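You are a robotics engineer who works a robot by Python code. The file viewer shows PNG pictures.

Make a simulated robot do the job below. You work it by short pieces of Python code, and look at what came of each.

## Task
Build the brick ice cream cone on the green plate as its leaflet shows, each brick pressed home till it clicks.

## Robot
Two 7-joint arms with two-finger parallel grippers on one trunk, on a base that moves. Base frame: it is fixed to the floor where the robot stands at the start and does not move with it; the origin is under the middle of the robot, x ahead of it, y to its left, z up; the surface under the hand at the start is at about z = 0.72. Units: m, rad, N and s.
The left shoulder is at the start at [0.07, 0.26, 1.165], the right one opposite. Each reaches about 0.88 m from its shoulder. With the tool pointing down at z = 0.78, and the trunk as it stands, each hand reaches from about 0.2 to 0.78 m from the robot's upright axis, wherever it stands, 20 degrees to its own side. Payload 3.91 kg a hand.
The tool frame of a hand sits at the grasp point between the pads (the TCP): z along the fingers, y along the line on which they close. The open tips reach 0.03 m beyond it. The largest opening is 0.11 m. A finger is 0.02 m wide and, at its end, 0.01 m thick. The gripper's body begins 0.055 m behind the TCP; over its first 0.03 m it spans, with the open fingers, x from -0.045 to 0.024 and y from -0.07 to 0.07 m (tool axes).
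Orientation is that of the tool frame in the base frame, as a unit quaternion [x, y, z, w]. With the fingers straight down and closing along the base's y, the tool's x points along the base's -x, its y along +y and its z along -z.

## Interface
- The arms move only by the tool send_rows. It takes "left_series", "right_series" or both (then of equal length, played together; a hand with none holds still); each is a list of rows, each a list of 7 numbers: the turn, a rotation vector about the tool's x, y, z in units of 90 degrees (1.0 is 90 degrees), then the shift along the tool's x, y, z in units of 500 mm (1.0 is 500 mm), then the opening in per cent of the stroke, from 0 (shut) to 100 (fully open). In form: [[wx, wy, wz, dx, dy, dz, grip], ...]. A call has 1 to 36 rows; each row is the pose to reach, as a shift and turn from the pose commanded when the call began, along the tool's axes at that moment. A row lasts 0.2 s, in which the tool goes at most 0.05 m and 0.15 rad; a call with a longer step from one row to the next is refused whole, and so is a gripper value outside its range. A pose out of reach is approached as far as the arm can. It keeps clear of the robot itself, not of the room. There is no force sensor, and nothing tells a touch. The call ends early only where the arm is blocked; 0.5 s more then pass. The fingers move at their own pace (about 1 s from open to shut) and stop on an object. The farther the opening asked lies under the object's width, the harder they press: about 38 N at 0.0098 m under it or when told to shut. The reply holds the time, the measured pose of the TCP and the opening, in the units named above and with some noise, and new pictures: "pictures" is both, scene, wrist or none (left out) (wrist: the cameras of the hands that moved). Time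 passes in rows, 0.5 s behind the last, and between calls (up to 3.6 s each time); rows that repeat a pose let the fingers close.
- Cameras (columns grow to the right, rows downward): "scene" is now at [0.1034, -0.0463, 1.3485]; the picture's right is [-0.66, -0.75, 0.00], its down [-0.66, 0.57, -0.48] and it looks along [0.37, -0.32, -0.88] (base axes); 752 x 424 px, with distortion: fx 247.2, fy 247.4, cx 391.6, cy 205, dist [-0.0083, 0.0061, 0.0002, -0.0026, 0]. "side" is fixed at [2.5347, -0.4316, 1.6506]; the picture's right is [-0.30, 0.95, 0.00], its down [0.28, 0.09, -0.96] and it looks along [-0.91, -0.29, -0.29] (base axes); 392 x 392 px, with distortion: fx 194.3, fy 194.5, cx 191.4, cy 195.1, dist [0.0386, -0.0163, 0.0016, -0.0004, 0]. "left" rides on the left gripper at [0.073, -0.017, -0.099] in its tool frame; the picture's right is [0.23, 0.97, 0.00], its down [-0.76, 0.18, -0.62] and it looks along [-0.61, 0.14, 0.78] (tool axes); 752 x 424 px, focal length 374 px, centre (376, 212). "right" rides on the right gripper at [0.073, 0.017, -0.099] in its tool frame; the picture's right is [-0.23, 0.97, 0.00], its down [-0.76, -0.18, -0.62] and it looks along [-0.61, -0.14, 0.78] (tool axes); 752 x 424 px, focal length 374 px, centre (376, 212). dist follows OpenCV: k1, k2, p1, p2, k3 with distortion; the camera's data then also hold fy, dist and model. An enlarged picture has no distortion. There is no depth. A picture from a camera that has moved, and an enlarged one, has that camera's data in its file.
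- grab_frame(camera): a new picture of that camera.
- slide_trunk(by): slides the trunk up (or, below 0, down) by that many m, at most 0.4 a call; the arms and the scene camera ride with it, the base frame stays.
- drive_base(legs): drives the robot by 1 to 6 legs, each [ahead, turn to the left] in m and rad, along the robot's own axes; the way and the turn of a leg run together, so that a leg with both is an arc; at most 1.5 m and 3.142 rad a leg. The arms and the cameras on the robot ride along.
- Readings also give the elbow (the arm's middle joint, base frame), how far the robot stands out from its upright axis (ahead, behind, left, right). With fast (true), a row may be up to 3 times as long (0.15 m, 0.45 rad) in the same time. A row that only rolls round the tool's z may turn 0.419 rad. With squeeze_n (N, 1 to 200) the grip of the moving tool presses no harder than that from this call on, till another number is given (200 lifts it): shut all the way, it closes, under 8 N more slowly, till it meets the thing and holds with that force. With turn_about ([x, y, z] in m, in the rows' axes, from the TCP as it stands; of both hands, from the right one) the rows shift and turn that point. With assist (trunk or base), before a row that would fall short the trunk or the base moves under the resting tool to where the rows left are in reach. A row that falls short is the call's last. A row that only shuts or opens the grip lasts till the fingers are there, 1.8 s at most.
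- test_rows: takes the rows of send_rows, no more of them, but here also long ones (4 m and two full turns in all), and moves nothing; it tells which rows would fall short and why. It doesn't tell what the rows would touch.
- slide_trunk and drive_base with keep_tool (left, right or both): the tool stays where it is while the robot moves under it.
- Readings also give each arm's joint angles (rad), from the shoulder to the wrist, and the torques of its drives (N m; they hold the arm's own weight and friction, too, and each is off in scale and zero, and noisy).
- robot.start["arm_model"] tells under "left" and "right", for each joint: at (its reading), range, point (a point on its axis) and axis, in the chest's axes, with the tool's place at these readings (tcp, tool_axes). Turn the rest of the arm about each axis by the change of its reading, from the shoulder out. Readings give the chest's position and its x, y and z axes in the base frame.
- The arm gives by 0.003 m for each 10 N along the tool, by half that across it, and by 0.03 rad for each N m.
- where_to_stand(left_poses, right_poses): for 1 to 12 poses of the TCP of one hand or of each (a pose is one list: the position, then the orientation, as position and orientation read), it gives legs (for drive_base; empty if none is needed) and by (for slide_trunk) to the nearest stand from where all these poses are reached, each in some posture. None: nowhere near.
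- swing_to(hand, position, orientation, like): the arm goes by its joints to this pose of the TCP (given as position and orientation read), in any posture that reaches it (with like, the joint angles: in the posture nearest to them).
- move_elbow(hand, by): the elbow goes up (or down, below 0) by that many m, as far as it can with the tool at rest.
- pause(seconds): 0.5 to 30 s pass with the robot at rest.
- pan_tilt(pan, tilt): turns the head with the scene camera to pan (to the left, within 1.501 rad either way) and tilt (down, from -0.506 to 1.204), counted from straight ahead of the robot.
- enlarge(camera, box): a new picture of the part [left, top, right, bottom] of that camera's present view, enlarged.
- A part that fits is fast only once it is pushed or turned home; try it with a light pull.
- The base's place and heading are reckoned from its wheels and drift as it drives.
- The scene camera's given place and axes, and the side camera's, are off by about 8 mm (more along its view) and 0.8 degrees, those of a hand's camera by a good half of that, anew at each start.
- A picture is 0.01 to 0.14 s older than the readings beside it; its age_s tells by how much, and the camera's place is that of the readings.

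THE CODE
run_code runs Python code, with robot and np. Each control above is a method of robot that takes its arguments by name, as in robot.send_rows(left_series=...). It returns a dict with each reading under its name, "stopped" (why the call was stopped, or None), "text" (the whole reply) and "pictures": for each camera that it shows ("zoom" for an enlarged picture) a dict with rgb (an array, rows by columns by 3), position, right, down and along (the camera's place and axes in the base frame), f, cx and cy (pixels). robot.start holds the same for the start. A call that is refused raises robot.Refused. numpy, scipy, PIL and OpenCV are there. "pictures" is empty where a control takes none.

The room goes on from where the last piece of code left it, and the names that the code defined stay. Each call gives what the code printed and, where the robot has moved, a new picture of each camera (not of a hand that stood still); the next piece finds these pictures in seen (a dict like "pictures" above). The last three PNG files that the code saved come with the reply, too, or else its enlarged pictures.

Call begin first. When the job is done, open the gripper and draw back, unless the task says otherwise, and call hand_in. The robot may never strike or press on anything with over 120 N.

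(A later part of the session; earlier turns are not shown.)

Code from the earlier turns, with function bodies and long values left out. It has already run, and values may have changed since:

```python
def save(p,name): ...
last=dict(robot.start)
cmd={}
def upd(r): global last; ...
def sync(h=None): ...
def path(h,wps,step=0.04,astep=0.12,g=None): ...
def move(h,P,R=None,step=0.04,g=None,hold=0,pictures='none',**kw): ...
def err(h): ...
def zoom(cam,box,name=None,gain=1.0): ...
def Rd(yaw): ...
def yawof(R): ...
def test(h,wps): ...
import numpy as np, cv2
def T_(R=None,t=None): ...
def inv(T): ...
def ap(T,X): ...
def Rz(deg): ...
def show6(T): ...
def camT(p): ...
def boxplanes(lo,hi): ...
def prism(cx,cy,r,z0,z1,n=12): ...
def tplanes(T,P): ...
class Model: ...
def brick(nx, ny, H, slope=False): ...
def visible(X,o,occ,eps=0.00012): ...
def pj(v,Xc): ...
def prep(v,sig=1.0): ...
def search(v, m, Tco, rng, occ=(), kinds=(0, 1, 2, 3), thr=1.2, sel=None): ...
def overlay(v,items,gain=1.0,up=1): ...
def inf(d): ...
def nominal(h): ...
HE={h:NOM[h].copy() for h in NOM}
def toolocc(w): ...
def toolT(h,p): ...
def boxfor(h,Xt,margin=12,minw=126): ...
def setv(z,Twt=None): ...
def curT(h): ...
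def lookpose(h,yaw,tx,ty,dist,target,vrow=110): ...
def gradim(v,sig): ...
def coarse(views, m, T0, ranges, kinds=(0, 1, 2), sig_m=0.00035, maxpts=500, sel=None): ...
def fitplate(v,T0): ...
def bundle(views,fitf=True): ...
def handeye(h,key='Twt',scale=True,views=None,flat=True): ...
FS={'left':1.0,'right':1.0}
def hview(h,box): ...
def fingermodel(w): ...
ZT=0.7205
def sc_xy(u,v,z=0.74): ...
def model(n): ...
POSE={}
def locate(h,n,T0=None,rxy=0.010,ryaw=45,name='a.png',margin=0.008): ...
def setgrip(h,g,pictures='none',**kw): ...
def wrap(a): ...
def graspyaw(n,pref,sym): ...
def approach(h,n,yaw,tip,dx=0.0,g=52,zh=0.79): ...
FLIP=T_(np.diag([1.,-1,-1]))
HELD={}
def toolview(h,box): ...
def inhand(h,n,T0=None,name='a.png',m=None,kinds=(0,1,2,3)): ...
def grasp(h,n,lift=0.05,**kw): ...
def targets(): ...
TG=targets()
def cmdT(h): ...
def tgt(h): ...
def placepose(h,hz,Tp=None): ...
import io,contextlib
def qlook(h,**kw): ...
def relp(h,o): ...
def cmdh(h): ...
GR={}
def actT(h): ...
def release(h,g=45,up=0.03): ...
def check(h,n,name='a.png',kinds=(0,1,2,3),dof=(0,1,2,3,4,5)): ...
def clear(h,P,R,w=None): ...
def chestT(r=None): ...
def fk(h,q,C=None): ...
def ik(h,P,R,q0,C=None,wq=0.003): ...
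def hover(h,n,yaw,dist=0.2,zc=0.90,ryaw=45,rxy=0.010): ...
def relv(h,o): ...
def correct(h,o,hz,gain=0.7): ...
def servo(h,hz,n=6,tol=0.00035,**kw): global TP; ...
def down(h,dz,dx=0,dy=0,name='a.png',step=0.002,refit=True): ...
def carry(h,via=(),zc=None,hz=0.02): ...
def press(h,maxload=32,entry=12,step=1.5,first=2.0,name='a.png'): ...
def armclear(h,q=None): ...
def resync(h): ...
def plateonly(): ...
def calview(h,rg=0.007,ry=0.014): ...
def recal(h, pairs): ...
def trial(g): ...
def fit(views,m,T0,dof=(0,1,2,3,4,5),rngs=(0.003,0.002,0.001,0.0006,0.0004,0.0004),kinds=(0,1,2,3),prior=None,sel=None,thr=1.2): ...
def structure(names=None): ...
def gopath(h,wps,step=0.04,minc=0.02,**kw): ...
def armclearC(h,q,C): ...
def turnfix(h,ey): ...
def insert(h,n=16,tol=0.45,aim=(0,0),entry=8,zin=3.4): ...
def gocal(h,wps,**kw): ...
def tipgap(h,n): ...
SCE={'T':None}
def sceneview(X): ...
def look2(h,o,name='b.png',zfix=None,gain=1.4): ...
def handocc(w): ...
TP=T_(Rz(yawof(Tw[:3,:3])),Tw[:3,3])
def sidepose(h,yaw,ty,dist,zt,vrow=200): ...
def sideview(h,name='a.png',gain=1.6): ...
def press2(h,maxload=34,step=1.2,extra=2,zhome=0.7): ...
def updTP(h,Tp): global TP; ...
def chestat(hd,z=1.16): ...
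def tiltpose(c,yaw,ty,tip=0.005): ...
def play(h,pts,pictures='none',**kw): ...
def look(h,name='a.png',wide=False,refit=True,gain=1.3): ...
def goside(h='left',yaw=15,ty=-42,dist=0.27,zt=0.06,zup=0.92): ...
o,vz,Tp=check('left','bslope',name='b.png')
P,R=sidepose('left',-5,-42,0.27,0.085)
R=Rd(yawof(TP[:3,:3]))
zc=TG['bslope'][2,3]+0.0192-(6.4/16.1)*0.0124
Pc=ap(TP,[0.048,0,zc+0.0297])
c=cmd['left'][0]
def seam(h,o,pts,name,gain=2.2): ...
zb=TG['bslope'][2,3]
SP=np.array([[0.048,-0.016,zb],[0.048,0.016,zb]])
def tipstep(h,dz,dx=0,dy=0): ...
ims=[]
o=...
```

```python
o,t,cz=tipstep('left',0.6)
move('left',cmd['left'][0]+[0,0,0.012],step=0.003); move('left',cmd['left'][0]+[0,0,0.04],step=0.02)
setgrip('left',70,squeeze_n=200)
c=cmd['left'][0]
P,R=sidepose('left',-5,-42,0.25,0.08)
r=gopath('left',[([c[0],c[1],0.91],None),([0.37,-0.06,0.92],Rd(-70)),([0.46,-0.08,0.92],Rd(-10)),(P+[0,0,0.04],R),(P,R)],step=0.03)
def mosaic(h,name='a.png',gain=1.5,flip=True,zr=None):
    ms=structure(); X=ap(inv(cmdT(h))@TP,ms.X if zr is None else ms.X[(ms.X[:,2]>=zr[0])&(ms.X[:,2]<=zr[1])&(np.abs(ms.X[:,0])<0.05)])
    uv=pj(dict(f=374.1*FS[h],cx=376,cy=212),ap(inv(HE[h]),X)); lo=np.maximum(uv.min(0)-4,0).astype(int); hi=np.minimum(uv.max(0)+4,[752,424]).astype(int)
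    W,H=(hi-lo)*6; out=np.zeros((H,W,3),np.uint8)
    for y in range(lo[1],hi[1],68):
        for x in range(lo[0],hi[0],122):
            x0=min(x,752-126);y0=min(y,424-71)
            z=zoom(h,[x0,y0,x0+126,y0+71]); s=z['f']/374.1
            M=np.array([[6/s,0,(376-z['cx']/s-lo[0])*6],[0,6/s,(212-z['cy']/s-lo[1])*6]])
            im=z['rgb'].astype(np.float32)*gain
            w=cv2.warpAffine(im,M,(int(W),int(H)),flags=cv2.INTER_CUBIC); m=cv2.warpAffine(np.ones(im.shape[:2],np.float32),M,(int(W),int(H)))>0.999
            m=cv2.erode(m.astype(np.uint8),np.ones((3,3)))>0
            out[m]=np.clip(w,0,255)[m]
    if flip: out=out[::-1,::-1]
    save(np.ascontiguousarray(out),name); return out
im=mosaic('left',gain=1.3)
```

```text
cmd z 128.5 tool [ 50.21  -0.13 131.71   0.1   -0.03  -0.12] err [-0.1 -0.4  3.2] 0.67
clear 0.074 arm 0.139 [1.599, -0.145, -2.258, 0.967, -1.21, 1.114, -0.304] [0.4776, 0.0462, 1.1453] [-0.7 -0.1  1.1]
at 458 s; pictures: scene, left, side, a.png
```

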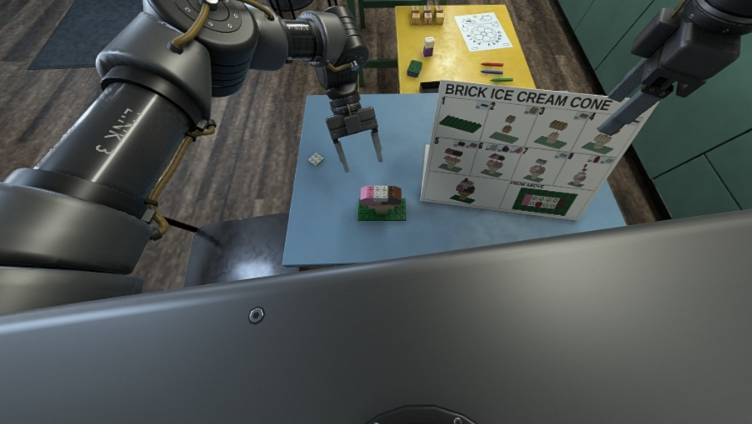

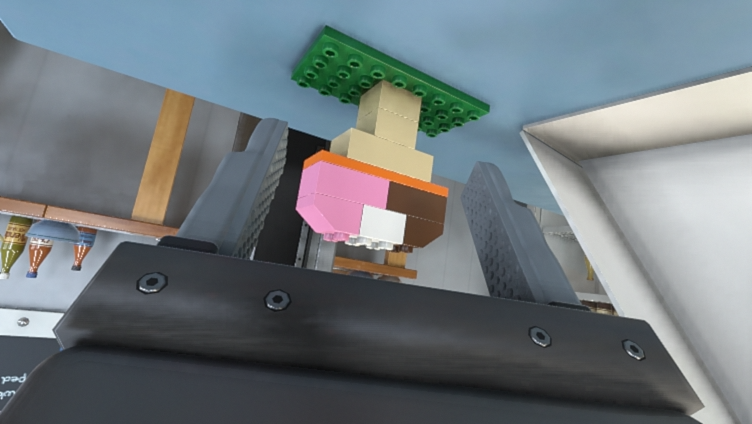

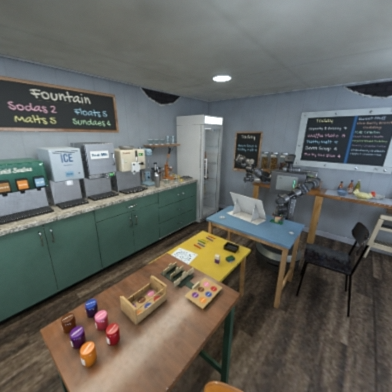

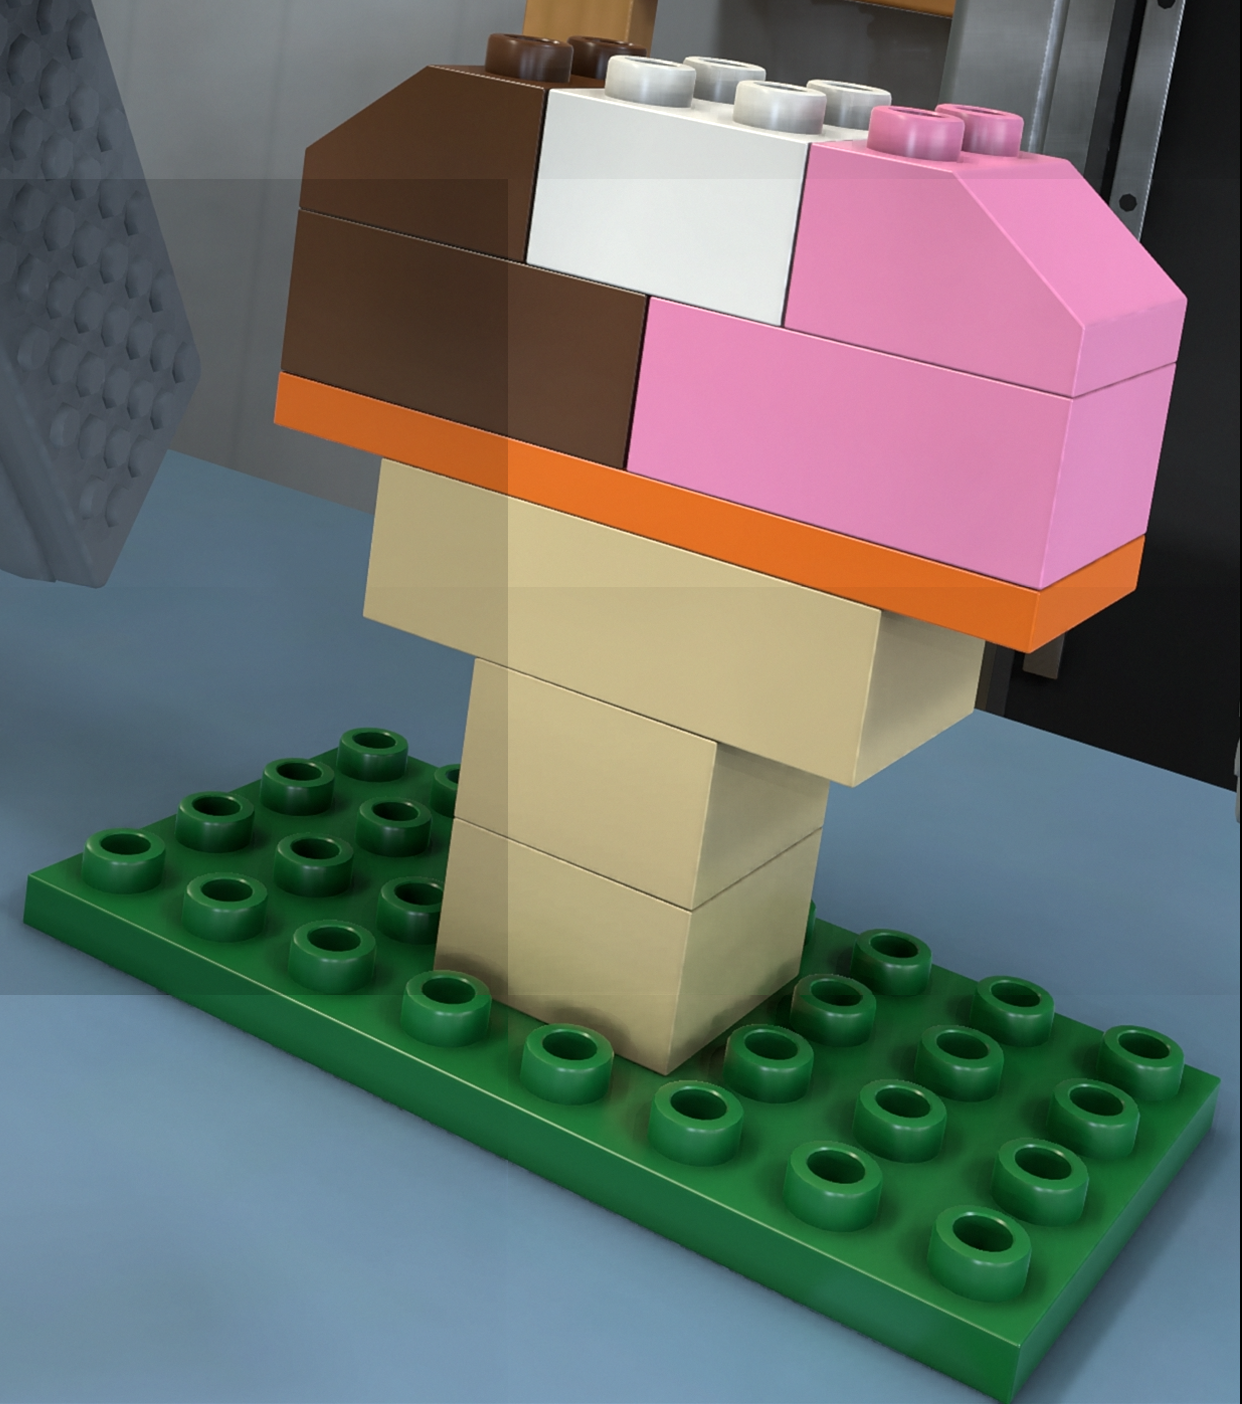

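```python
c=cmd['left'][0]
r=gopath('left',[(c+[0.02,0,0.06],None),([0.52,0.0,0.95],Rd(30)),([0.52,0.17,1.03],Rd(90))],step=0.035)
for hd in(-0.15,0,0.1,0.2):
  for z in(1.16,1.22):
    C=chestat(hd,z);P=np.array([0.446,-0.70,0.755])
    q1,e=ik('right',P,Rd(287),np.array([1.6,0.6,-2.3,1.1,-0.9,0.4,-0.1]),C);print(hd,z,q1.round(2),round(e,4),armclearC('right',q1,C),fk('right',q1,C)[1][3])
```

```text
clear 0.108 arm 0.449 [2.306, 0.759, -2.131, 2.119, -1.286, 0.426, 1.567] [0.4306, 0.3947, 1.3354] [-0.9 -0.2  0.8]
-0.15 1.16 [ 1.54  0.81 -2.44  0.81 -0.83  0.55 -0.22] 0.0 0.06 [ 0.2635 -0.5655  1.1284]
-0.15 1.22 [ 1.35  0.72 -2.46  0.62 -0.69  0.64 -0.16] 0.0 0.06 [ 0.2763 -0.5433  1.133 ]
0 1.16 [ 1.6   1.08 -2.42  0.98 -0.85  0.43 -0.24] 0.0 0.074 [ 0.2655 -0.585   1.1423]
0 1.22 [ 1.38  1.01 -2.37  0.83 -0.69  0.5  -0.19] 0.0 0.081 [ 0.2822 -0.5681  1.1554]
0.1 1.16 [ 1.64  1.26 -2.42  1.05 -0.86  0.38 -0.27] 0.0 0.079 [ 0.2674 -0.5901  1.1458]
0.1 1.22 [ 1.37  1.17 -2.38  0.92 -0.66  0.46 -0.18] 0.0 0.089 [ 0.2884 -0.5742  1.1655]
0.2 1.16 [ 1.65  1.43 -2.39  1.08 -0.9   0.34 -0.34] 0.0 0.079 [ 0.2683 -0.5902  1.1437]
0.2 1.22 [ 1.36  1.32 -2.4   0.98 -0.61  0.45 -0.17] 0.0 0.095 [ 0.297  -0.5738  1.1737]
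at 463 s; pictures: scene, left, side
```

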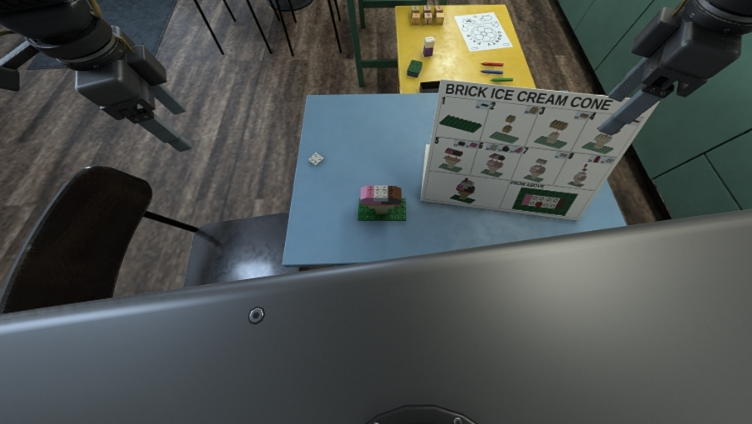

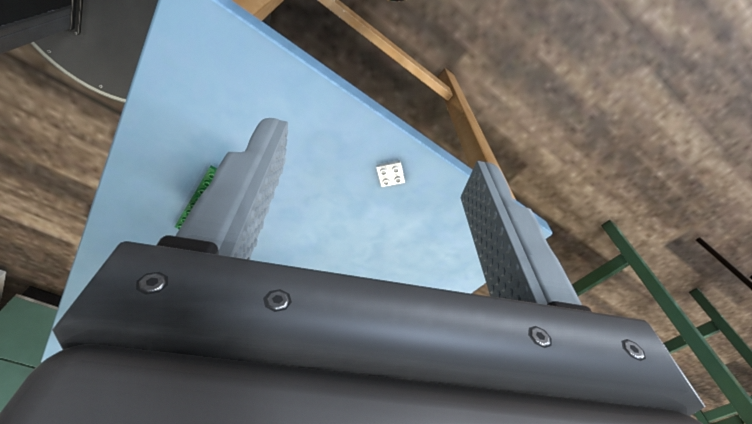

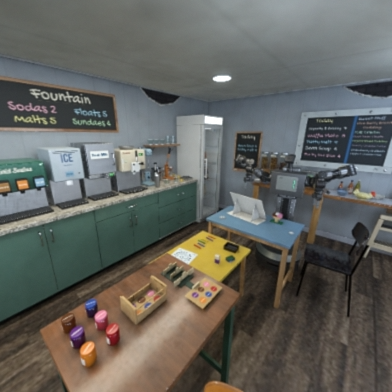

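```python
r=upd(robot.slide_trunk(by=0.04))
r=upd(robot.drive_base(legs=[[0,0.25]])); print(r['stopped'],r['robot x, y, heading'],r['right_position'],r['left_position'],r['chest position']); sync()
r=upd(robot.pan_tilt(pan=-0.5,tilt=1.1))
POSE['white4']=T_(Rz(107),[0.446,-0.70,ZT])
r=gocal('right',[([0.40,-0.55,1.10],Rd(250)),([0.45,-0.69,1.03],Rd(285)),([0.455,-0.72,0.90],Rd(287))],step=0.03)
v,T=locate('right','white4',ryaw=12,rxy=0.014)
```

```text
None [0.003, -0.0013, -0.048] [0.3222, -0.3836, 1.1189] [0.4621, 0.2951, 1.0705] [0.0004, 0.0009, 1.1934]
Traceback (most recent call last):
  File "code98", line 6, in <module>
    r=gocal('right',[([0.40,-0.55,1.10],Rd(250)),([0.45,-0.69,1.03],Rd(285)),([0.455,-0.72,0.90],Rd(287))],step=0.03)
  File "code53", line 5, in gocal
    r=gopath(h,[w],**kw); pairs.append((cmdT(h),curT(h)))
  File "code44", line 13, in gopath
    assert mc>minc and 'every row' in t,(mc,t)
           ^^^^^^^^^^^^^^^^^^^^^^^^^^^^
AssertionError: (np.float64(0.08315531747855548), 'right hand would fall short: row 1 (row 1: joint 3, 5 at its end (1 is at the shoulder); short by 0.044 m and 0.087 rad; another posture of the arm reaches the last pose; with assist the robot looks for a place from which the rows are in reach)')
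at 467 s; pictures: scene, right, left, side
```

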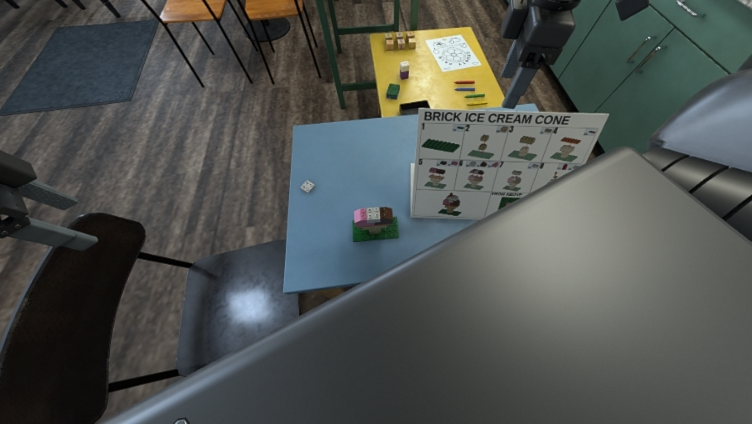

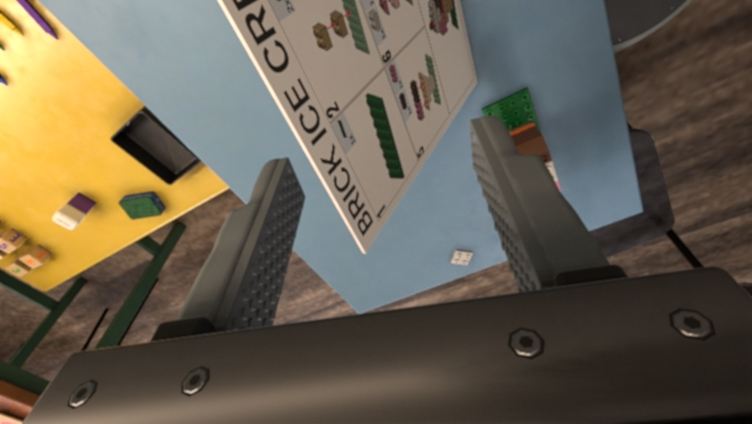

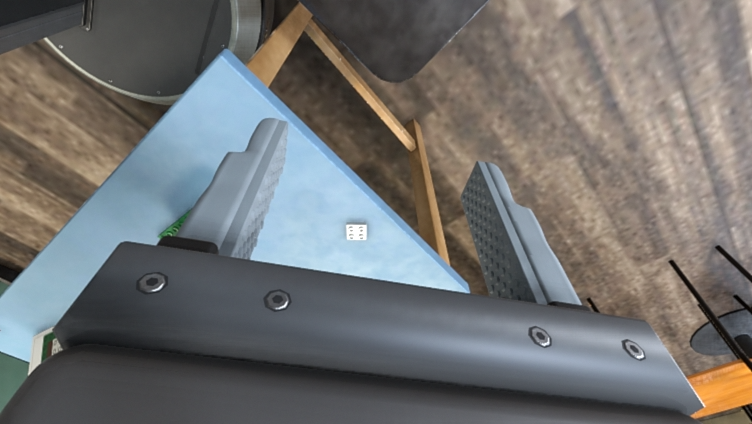

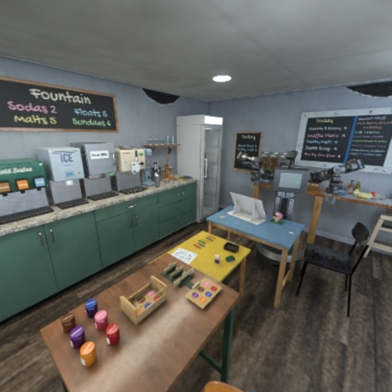

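```python
W4=[([0.47,-0.45,1.08],Rd(245)),([0.50,-0.55,0.98],Rd(265)),([0.47,-0.66,0.91],Rd(280)),([0.453,-0.715,0.86],Rd(287))]
print(test('right',[(np.array(p),R) for p,R in W4]+[(np.array([0.446,-0.70,0.755]),Rd(287))]))
print(min(clear('right',p,r) for p,r,g in path('right',W4)))
r=gocal('right',W4,step=0.03)
v,T=locate('right','white4',ryaw=12,rxy=0.014)
```

```text
every row is in reach
0.06905194277282817
clear 0.07 arm 0.191 [2.409, 0.824, -2.41, 1.782, -1.3, 0.489, 1.185] [0.2453, -0.5357, 1.379] [ 0.9 -1.4  0.1]
clear 0.076 arm 0.164 [2.107, 0.922, -2.372, 1.438, -1.258, 0.361, 0.489] [0.2644, -0.5634, 1.3004] [1.2 1.3 1.3]
clear 0.114 arm 0.168 [1.873, 1.038, -2.293, 1.114, -1.22, 0.34, -0.143] [0.2502, -0.5878, 1.2402] [0.  0.9 0.7]
clear 0.145 arm 0.136 [1.623, 1.03, -2.157, 0.81, -1.182, 0.382, -0.494] [0.2624, -0.5826, 1.19] [ 0.2  0.  -0.7]
recal [-0.49 -0.14 -0.09 -0.1  -0.18  0.16]
white4 [ 440.71 -698.61  722.11    0.      0.    107.38] -> [ 440.57 -697.93  720.5 ] {'n': 514, 'rms': 0.036, 'frac': 0.98, 'sd': array([0.12, 0.02, 0.27, 0.  , 0.  , 0.05]), 'q': array([-0.01, -0.01,  0.1 ,  0.07])} score 0.9
at 473 s; pictures: scene, right, side, a.png
```

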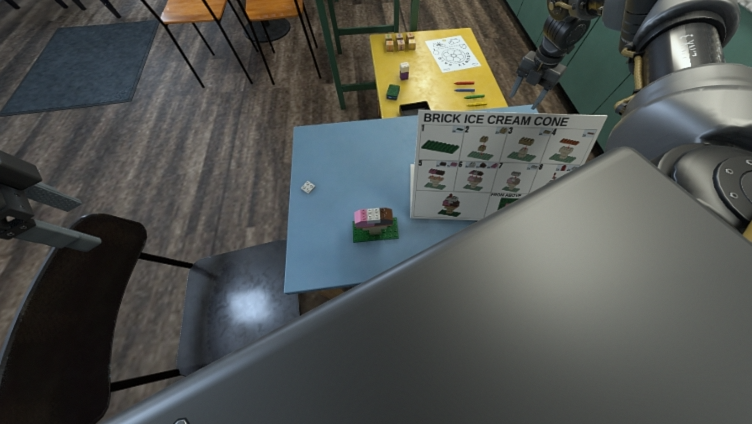

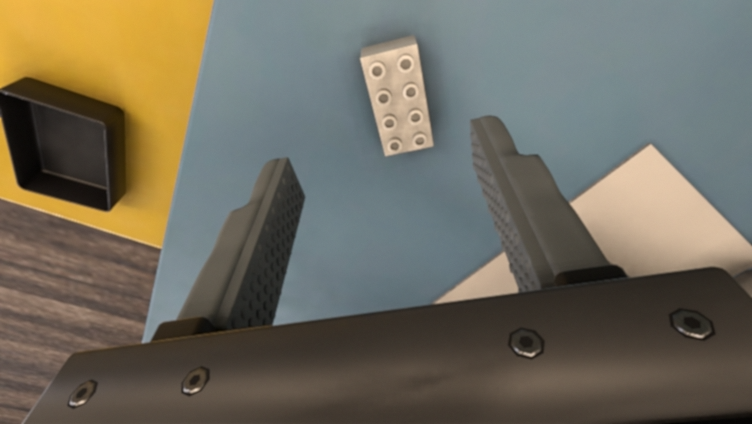

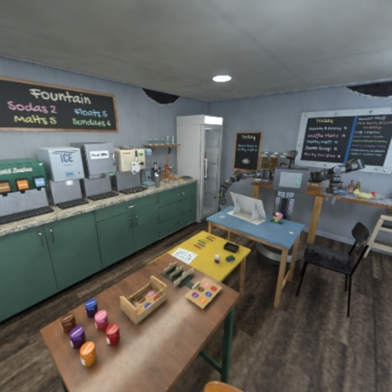

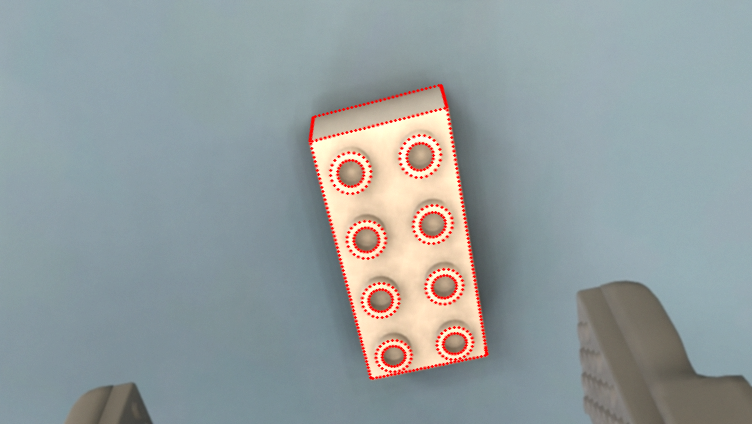

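```python
yaw=graspyaw('white4',287,180); c=POSE['white4'][:3,3]
r=gopath('right',[([c[0],c[1],0.80],Rd(yaw))],step=0.02)
assert armclear('right')>0.075
r=approach('right','white4',yaw,0.005,g=48); print(armclear('right'))
v=grasp('right','white4')
```

```text
clear 0.128 arm 0.098 [1.477, 1.052, -2.089, 0.895, -1.054, 0.321, -0.408] [0.2521, -0.5875, 1.1617] [ 2.8 -1.5 -0.3]
white4 [ 439.33 -699.48  723.05    0.      0.    107.46] -> [ 439.2  -698.17  720.5 ] {'n': 522, 'rms': 0.043, 'frac': 0.98, 'sd': array([0.1 , 0.03, 0.19, 0.  , 0.  , 0.05]), 'q': array([-0.01, -0.01,  0.11,  0.04])} score 0.93
white4 [ 439.97 -700.43  722.66    0.      0.    107.5 ] -> [ 439.85 -699.    720.5 ] {'n': 519, 'rms': 0.043, 'frac': 0.98, 'sd': array([0.1 , 0.03, 0.15, 0.  , 0.  , 0.05]), 'q': array([-0.02, -0.02,  0.1 ,  0.07])} score 0.92
brick in tool [ 2.38 -0.06 32.84  0.   -0.    0.  ] err (array([ 0.104 ,  1.2748, -1.5   ]), array([-0.117 ,  0.228 , -0.0548]))
0.065
width 0.0307
in hand [ 2.01 -0.21 32.84  0.4  -0.14 -0.02] {'n': 488, 'rms': 0.045, 'frac': 0.97, 'sd': array([0.15, 0.07, 0.18, 0.18, 0.13, 0.08]), 'q': array([-0.01, -0.01,  0.08,  0.03])} w 0.0307
at 480 s; pictures: scene, right, side, b.png, a.png
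```

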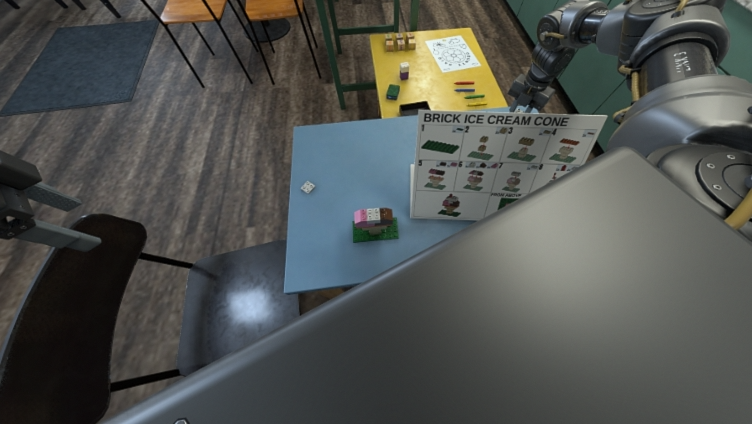

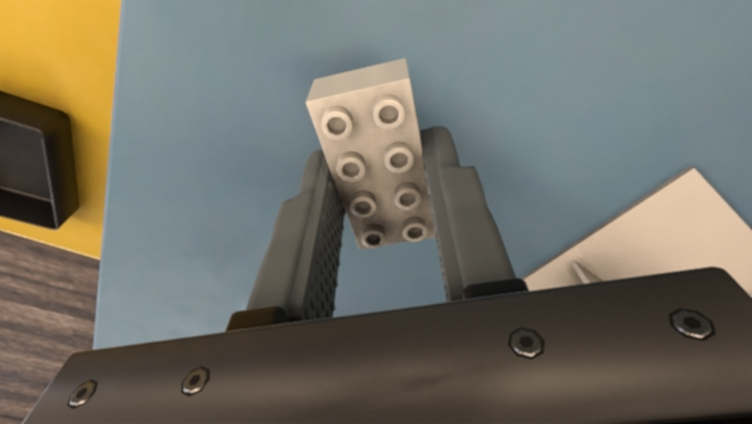

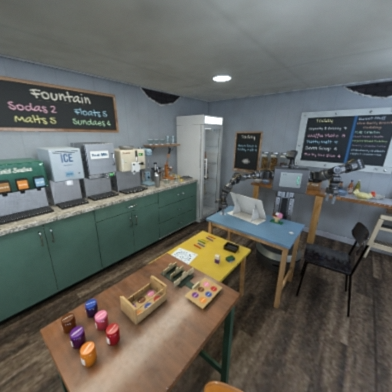

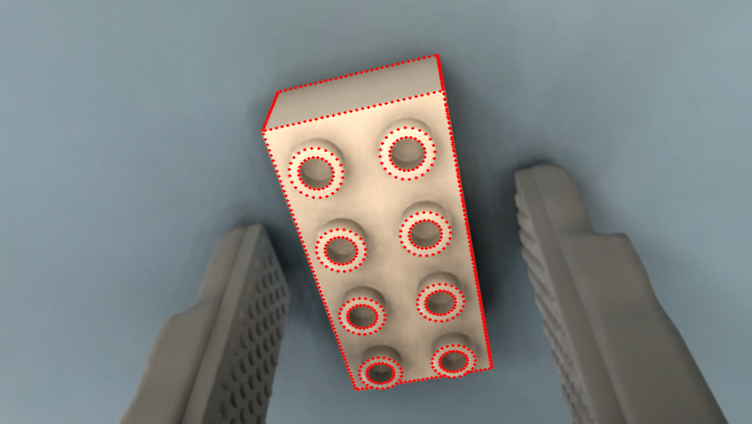

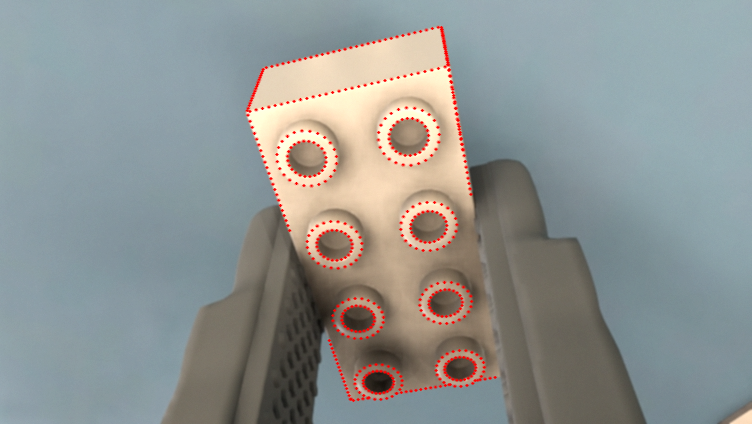

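```python
c=cmd['right'][0]
r=gopath('right',[([c[0]+0.005,c[1],0.86],None),([0.47,-0.66,0.91],Rd(280)),([0.50,-0.55,0.99],Rd(265)),([0.48,-0.46,1.09],Rd(245)),([0.43,-0.25,1.09],Rd(250)),([0.42,-0.06,1.03],Rd(258))],step=0.03)
r=upd(robot.drive_base(legs=[[0,-0.2]])); print(r['stopped'],r['robot x, y, heading'],r['right_position'],r['chest position']); sync()
r=upd(robot.pan_tilt(pan=-0.2,tilt=1.15))
P,R=placepose('right',0.03)
r=gocal('right',[([0.38,-0.125,0.99],R),(P+[0.005,0,0.04],R),(P+[0,0,0.01],R)],step=0.025)
r=move('right',P,R,step=0.01,hold=2)
o=servo('right',0.02,n=1,wide=True,tol=0.001)
o=servo('right',0.0065,n=2,tol=0.0007)
SCE['T']=None; s2=look2('right',o)
```

```text
clear 0.068 arm 0.239 [2.075, 0.101, -1.871, 2.011, -1.134, 0.349, 2.072] [0.394, -0.2885, 1.3709] [ 0.1 -0.9 -2.6]
None [0.0015, -0.0005, -0.252] [0.3985, -0.1434, 1.028] [0.0013, 0.0013, 1.1968]
clear 0.137 arm 0.176 [1.998, 0.044, -1.876, 2.059, -1.122, 0.246, 2.187] [0.348, -0.3454, 1.3456] [ 0.4  0.5 -0.6]
clear 0.132 arm 0.163 [1.894, -0.01, -1.937, 2.103, -1.096, 0.098, 2.26] [0.364, -0.3269, 1.3036] [1.7 1.2 1.1]
clear 0.123 arm 0.152 [1.822, -0.028, -1.979, 2.096, -1.091, 0.017, 2.26] [0.3694, -0.3219, 1.2762] [-0.2  2.8  0.8]
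recal [-1.6   0.02 -0.41  0.05 -0.01 -0.32]
servo [ 0.2   2.4  29.61] [ 0.27  0.23 -0.16] pl [ 349.5  -116.88  721.6    -0.06   -0.06 -114.84] 0.66 0.94
servo [ 1.49 -0.18 18.44] [-0.11  0.35 -0.29] pl [ 350.78 -116.11  723.14    0.05   -0.44 -114.69] 0.63 0.93
servo [ 1.65 -0.89 20.47] [ 0.15  0.22 -0.14] pl [ 351.11 -115.78  721.07    0.     -0.11 -114.85] 0.63 0.96
servo [-1.07  0.45  4.65] [ 0.1  -0.13 -0.06] pl [ 350.4  -115.85  722.95    0.4     0.06 -114.93] 0.75 0.94
servo [-1.51  0.07  5.31] [-0.   -0.08 -0.03] pl [ 350.08 -117.14  724.13    0.4    -0.08 -114.96] 0.7 0.94
  scene rel [-0.74  0.31  5.31  0.41] 0.6 0.85 152 cam [12.22  6.48 -6.12  0.25  0.57 -0.88]
at 497 s; pictures: scene, right, left, side, a.png, b.png
```

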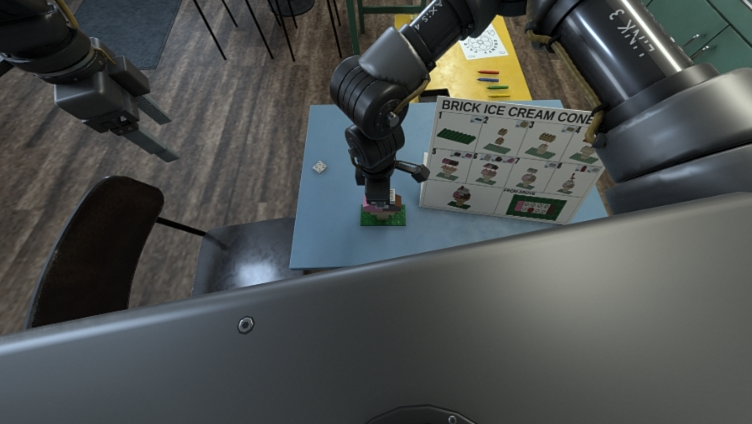

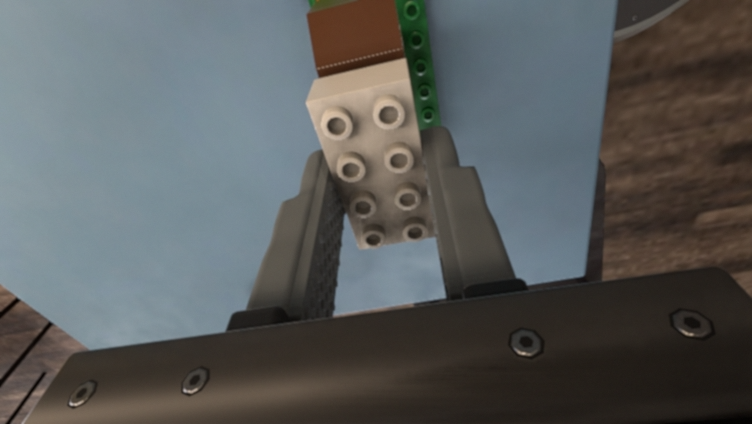

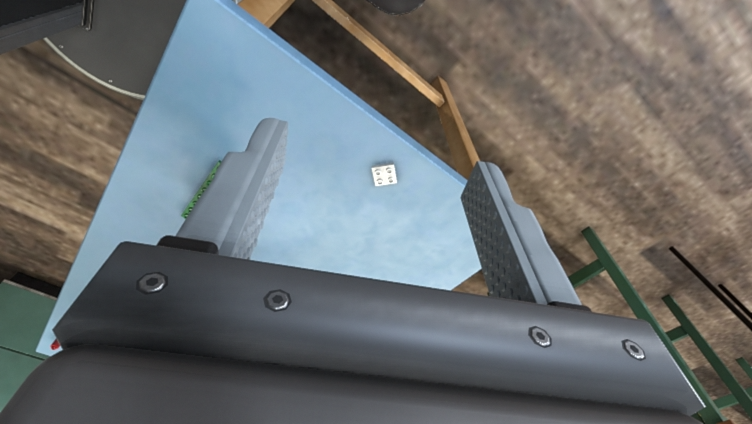

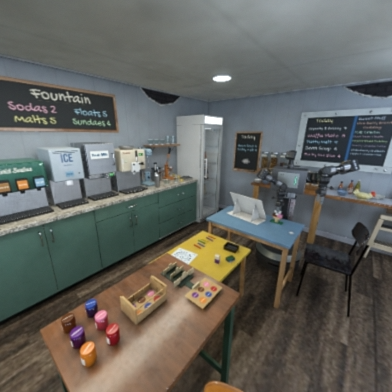

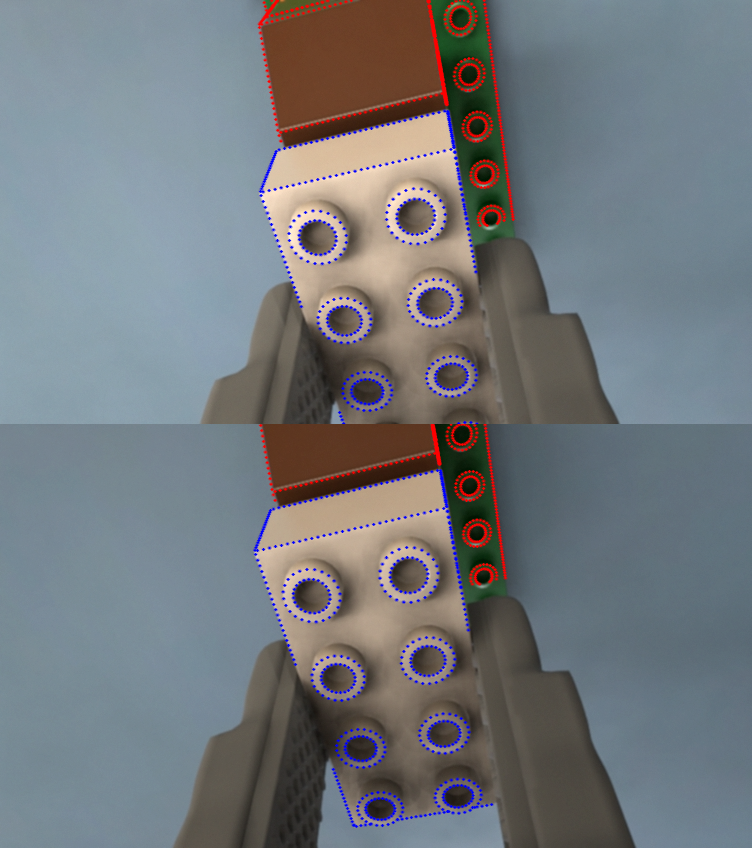

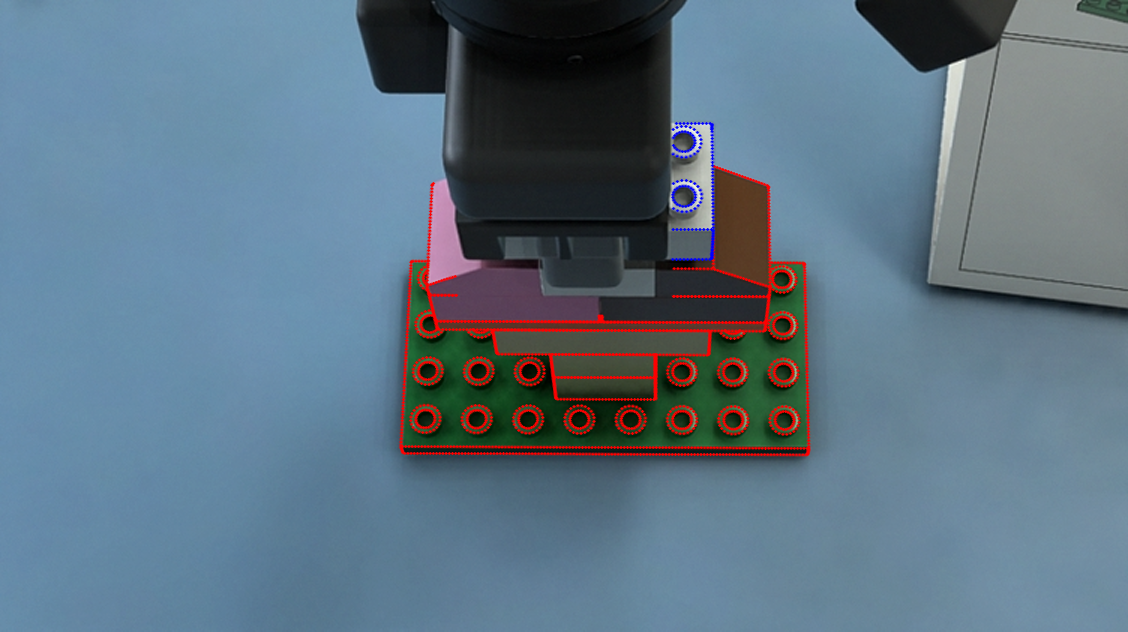

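```python
def look3(h,o,name='b.png',gain=1.4):
    ms=structure(); v=sceneview(ap(TP,ms.X)); held=HELD.get(h)
    T0=SCE['W'] if SCE.get('W') is not None else SCE['T']@TP
    Tpt=inv(o['Ttp']); mb=model(held[0]); Tpb=Tpt@held[1]
    def occs(T,brick=True):
        oc=[tplanes(v['Tcw']@T@Tpt,P+[0,0,0,0.002]) for P in handocc(last[h+'_width'])]
        return oc+([tplanes(v['Tcw']@T@Tpb,P+[0,0,0,0.001]) for P in mb.occ] if brick else [])
    v['occ']=occs(T0)
    T,s=coarse([v],ms,T0,{0:(0.003,0.0005),1:(0.003,0.0005)},sig_m=0.0005)
    T,I=fit([v],ms,T,rngs=(0.001,0.0008,0.0005,0.0005),prior=[.01,.01,.01,.01,.01,.05],kinds=(0,1,2,3))
    SCE['W']=T; v['occ']=occs(T)
    vb=dict(v,occ=occs(T,False)+[tplanes(v['Tcw']@T,P) for P in ms.occ])
    Rt=T_(tgt(h)[:3,:3]); e,ey=relv(h,o)
    Tb0=T@T_(None,tgt(h)[:3,3]+e)@Rt
    Tb,s=coarse([vb],mb,Tb0,{0:(0.0015,0.0003),2:(0.004,0.0005)},sig_m=0.0004)
    Tb,Ib=fit([vb],mb,Tb,dof=(0,2),rngs=(0.0008,0.0005,0.0005),prior=[.01,.01,.01,.01,.01,.05])
    out=(inv(T)@Tb)[:3,3]-tgt(h)[:3,3]
    if name: save(overlay(v,[(ms,T,(255,0,0)),(mb,Tb,(0,0,255),vb['occ'])],gain=gain,up=1.5),name)
    return out*1000,I['frac'],Ib['frac']
FUSE=[True]; SCE['W']=None
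def down(h,dz,dx=0,dy=0,name='a.png',step=0.002,refit=True):
    r=move(h,cmd[h][0]+TP[:3,:3]@np.array([dx,dy,-dz])/1000,step=step,hold=2)
    with contextlib.redirect_stdout(io.StringIO()): o=look(h,name=name,refit=refit)
    e,ey=relv(h,o); o['e']=e*1000; o['stop']=r['stopped']; ex=''
    if FUSE[0]:
        o['e'],f1,f2=look3(h,o); ex='FUSED %s %s %s'%(o['e'].round(2),f1,f2)
    print('h %.1f'%cmdh(h),ex,'rel',(e*1000).round(2),relp(h,o)[3:],'slip',show6(inv(GR[h])@HELD[h][1])[[0,2,4]],'err',err(h)[0].round(1),o['frac'],o['bfrac'])
    return o
TP[2,3]=0.7212
o=down('right',0); o=down('right',0)
```

```text
h 8.2 FUSED [-0.64  0.13  6.48] 0.64 0.92 rel [-1.57  0.13  5.64] [ 0.01 -0.07  0.01] slip [-0.01  0.01  0.02] err [1.6 0.4 0.2] 0.67 0.94
h 8.2 FUSED [-0.67  0.04  6.49] 0.65 0.91 rel [-1.49  0.04  5.45] [ 0.05 -0.02 -0.05] slip [-0.01  0.01  0.02] err [1.6 0.4 0.1] 0.68 0.94
at 498 s; pictures: scene, side, a.png, b.png
```

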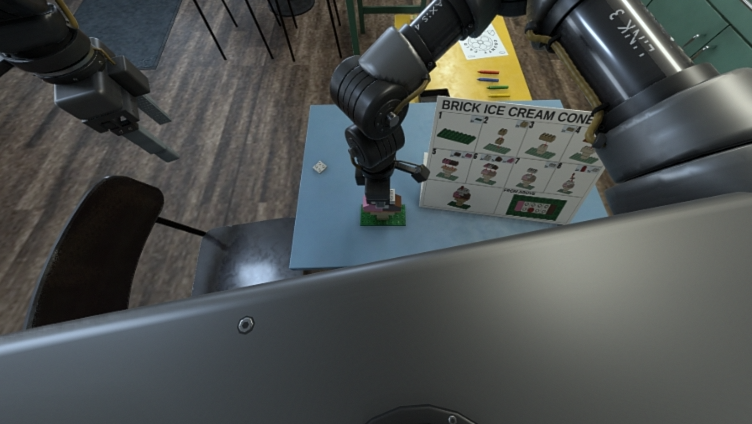

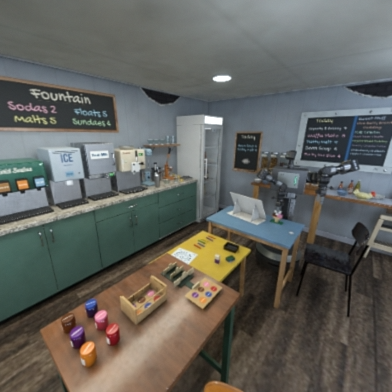

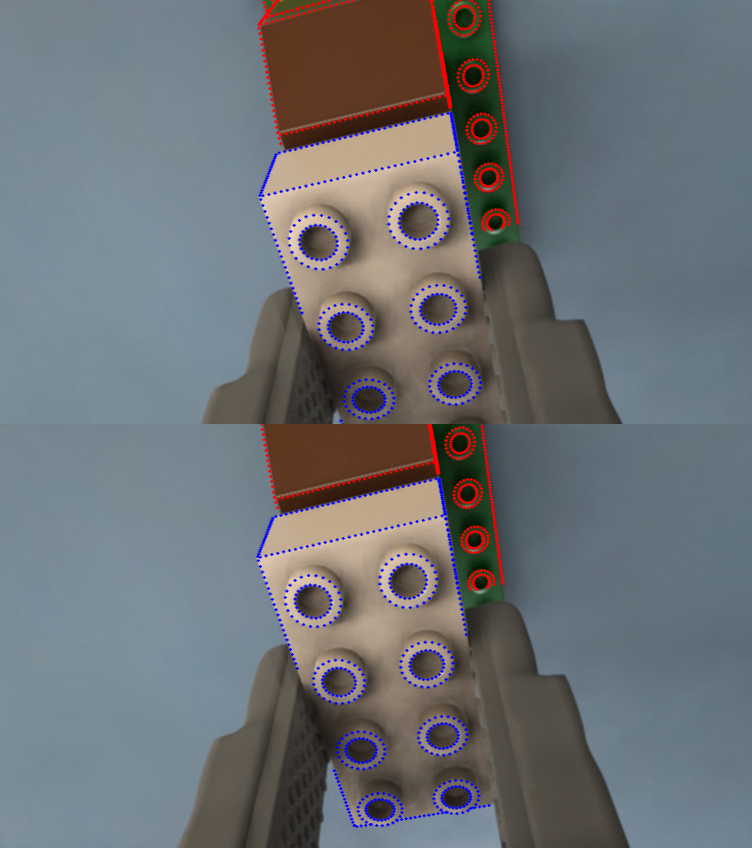

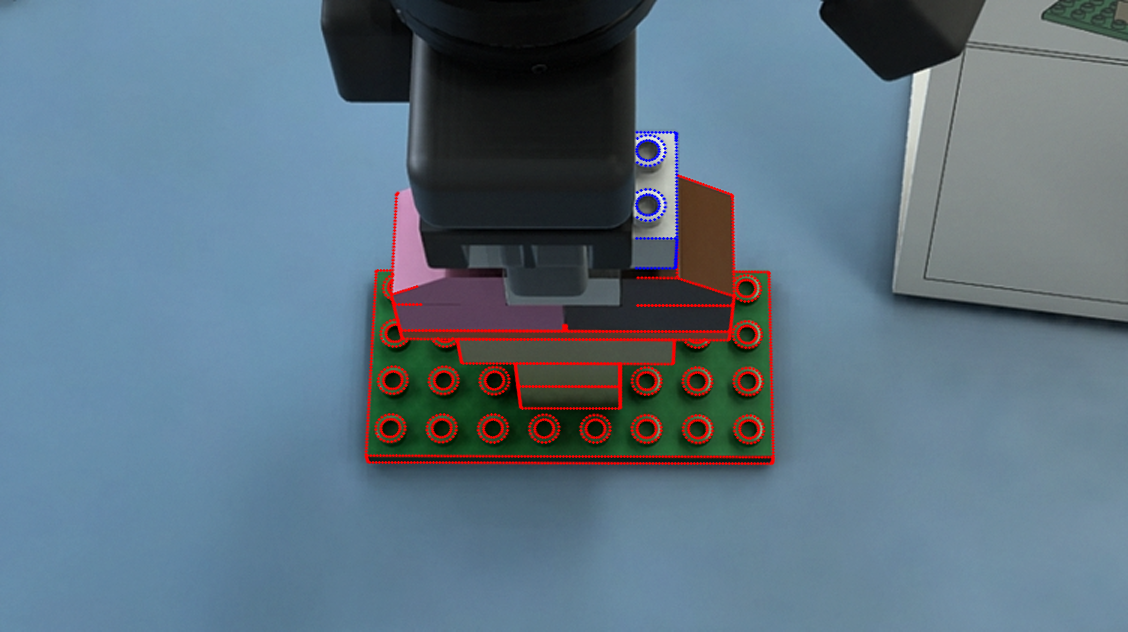

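```python
TP[2,3]=0.7225
o,ok=insert('right',zin=3.1,entry=9)
```

```text
h 6.9 FUSED [-0.71  0.03  6.53] 0.64 0.94 rel [-1.03  0.03  6.25] [0.03 0.03 0.04] slip [-0.01 -0.01  0.02] err [1.6 0.4 0.1] 0.65 0.94
h 5.9 FUSED [ 0.12 -0.96  5.33] 0.65 0.91 rel [-0.56 -0.96  4.63] [ 0.07 -0.02 -0.02] slip [-0.   -0.01  0.02] err [-0.3  0.3 -1.2] 0.69 0.94
h 4.9 FUSED [0.03 0.04 5.41] 0.64 0.84 rel [-0.54  0.04  4.98] [ 0.09 -0.16 -0.05] slip [0.   0.01 0.  ] err [ 0.3  0.6 -0.2] 0.73 0.94
h 3.9 FUSED [0.92 0.1  4.09] 0.64 0.94 rel [0.65 0.1  4.2 ] [ 0.06 -0.08 -0.03] slip [-0.   -0.01  0.01] err [ 0.9 -0.4  0.1] 0.78 0.94
h 3.9 FUSED [-0.38  0.18  4.2 ] 0.64 0.81 rel [-0.91  0.18  3.89] [ 0.09 -0.21 -0.02] slip [-0.02 -0.03  0.01] err [-0.1 -0.4 -0.6] 0.79 0.94
h 2.9 FUSED [0.17 0.19 3.09] 0.64 0.87 rel [-0.39  0.19  2.89] [ 0.07 -0.2  -0.01] slip [-0.   -0.02  0.  ] err [ 1.  -0.9 -1.7] 0.82 0.96
entered
at 502 s; pictures: scene, right, side, a.png, b.png
```

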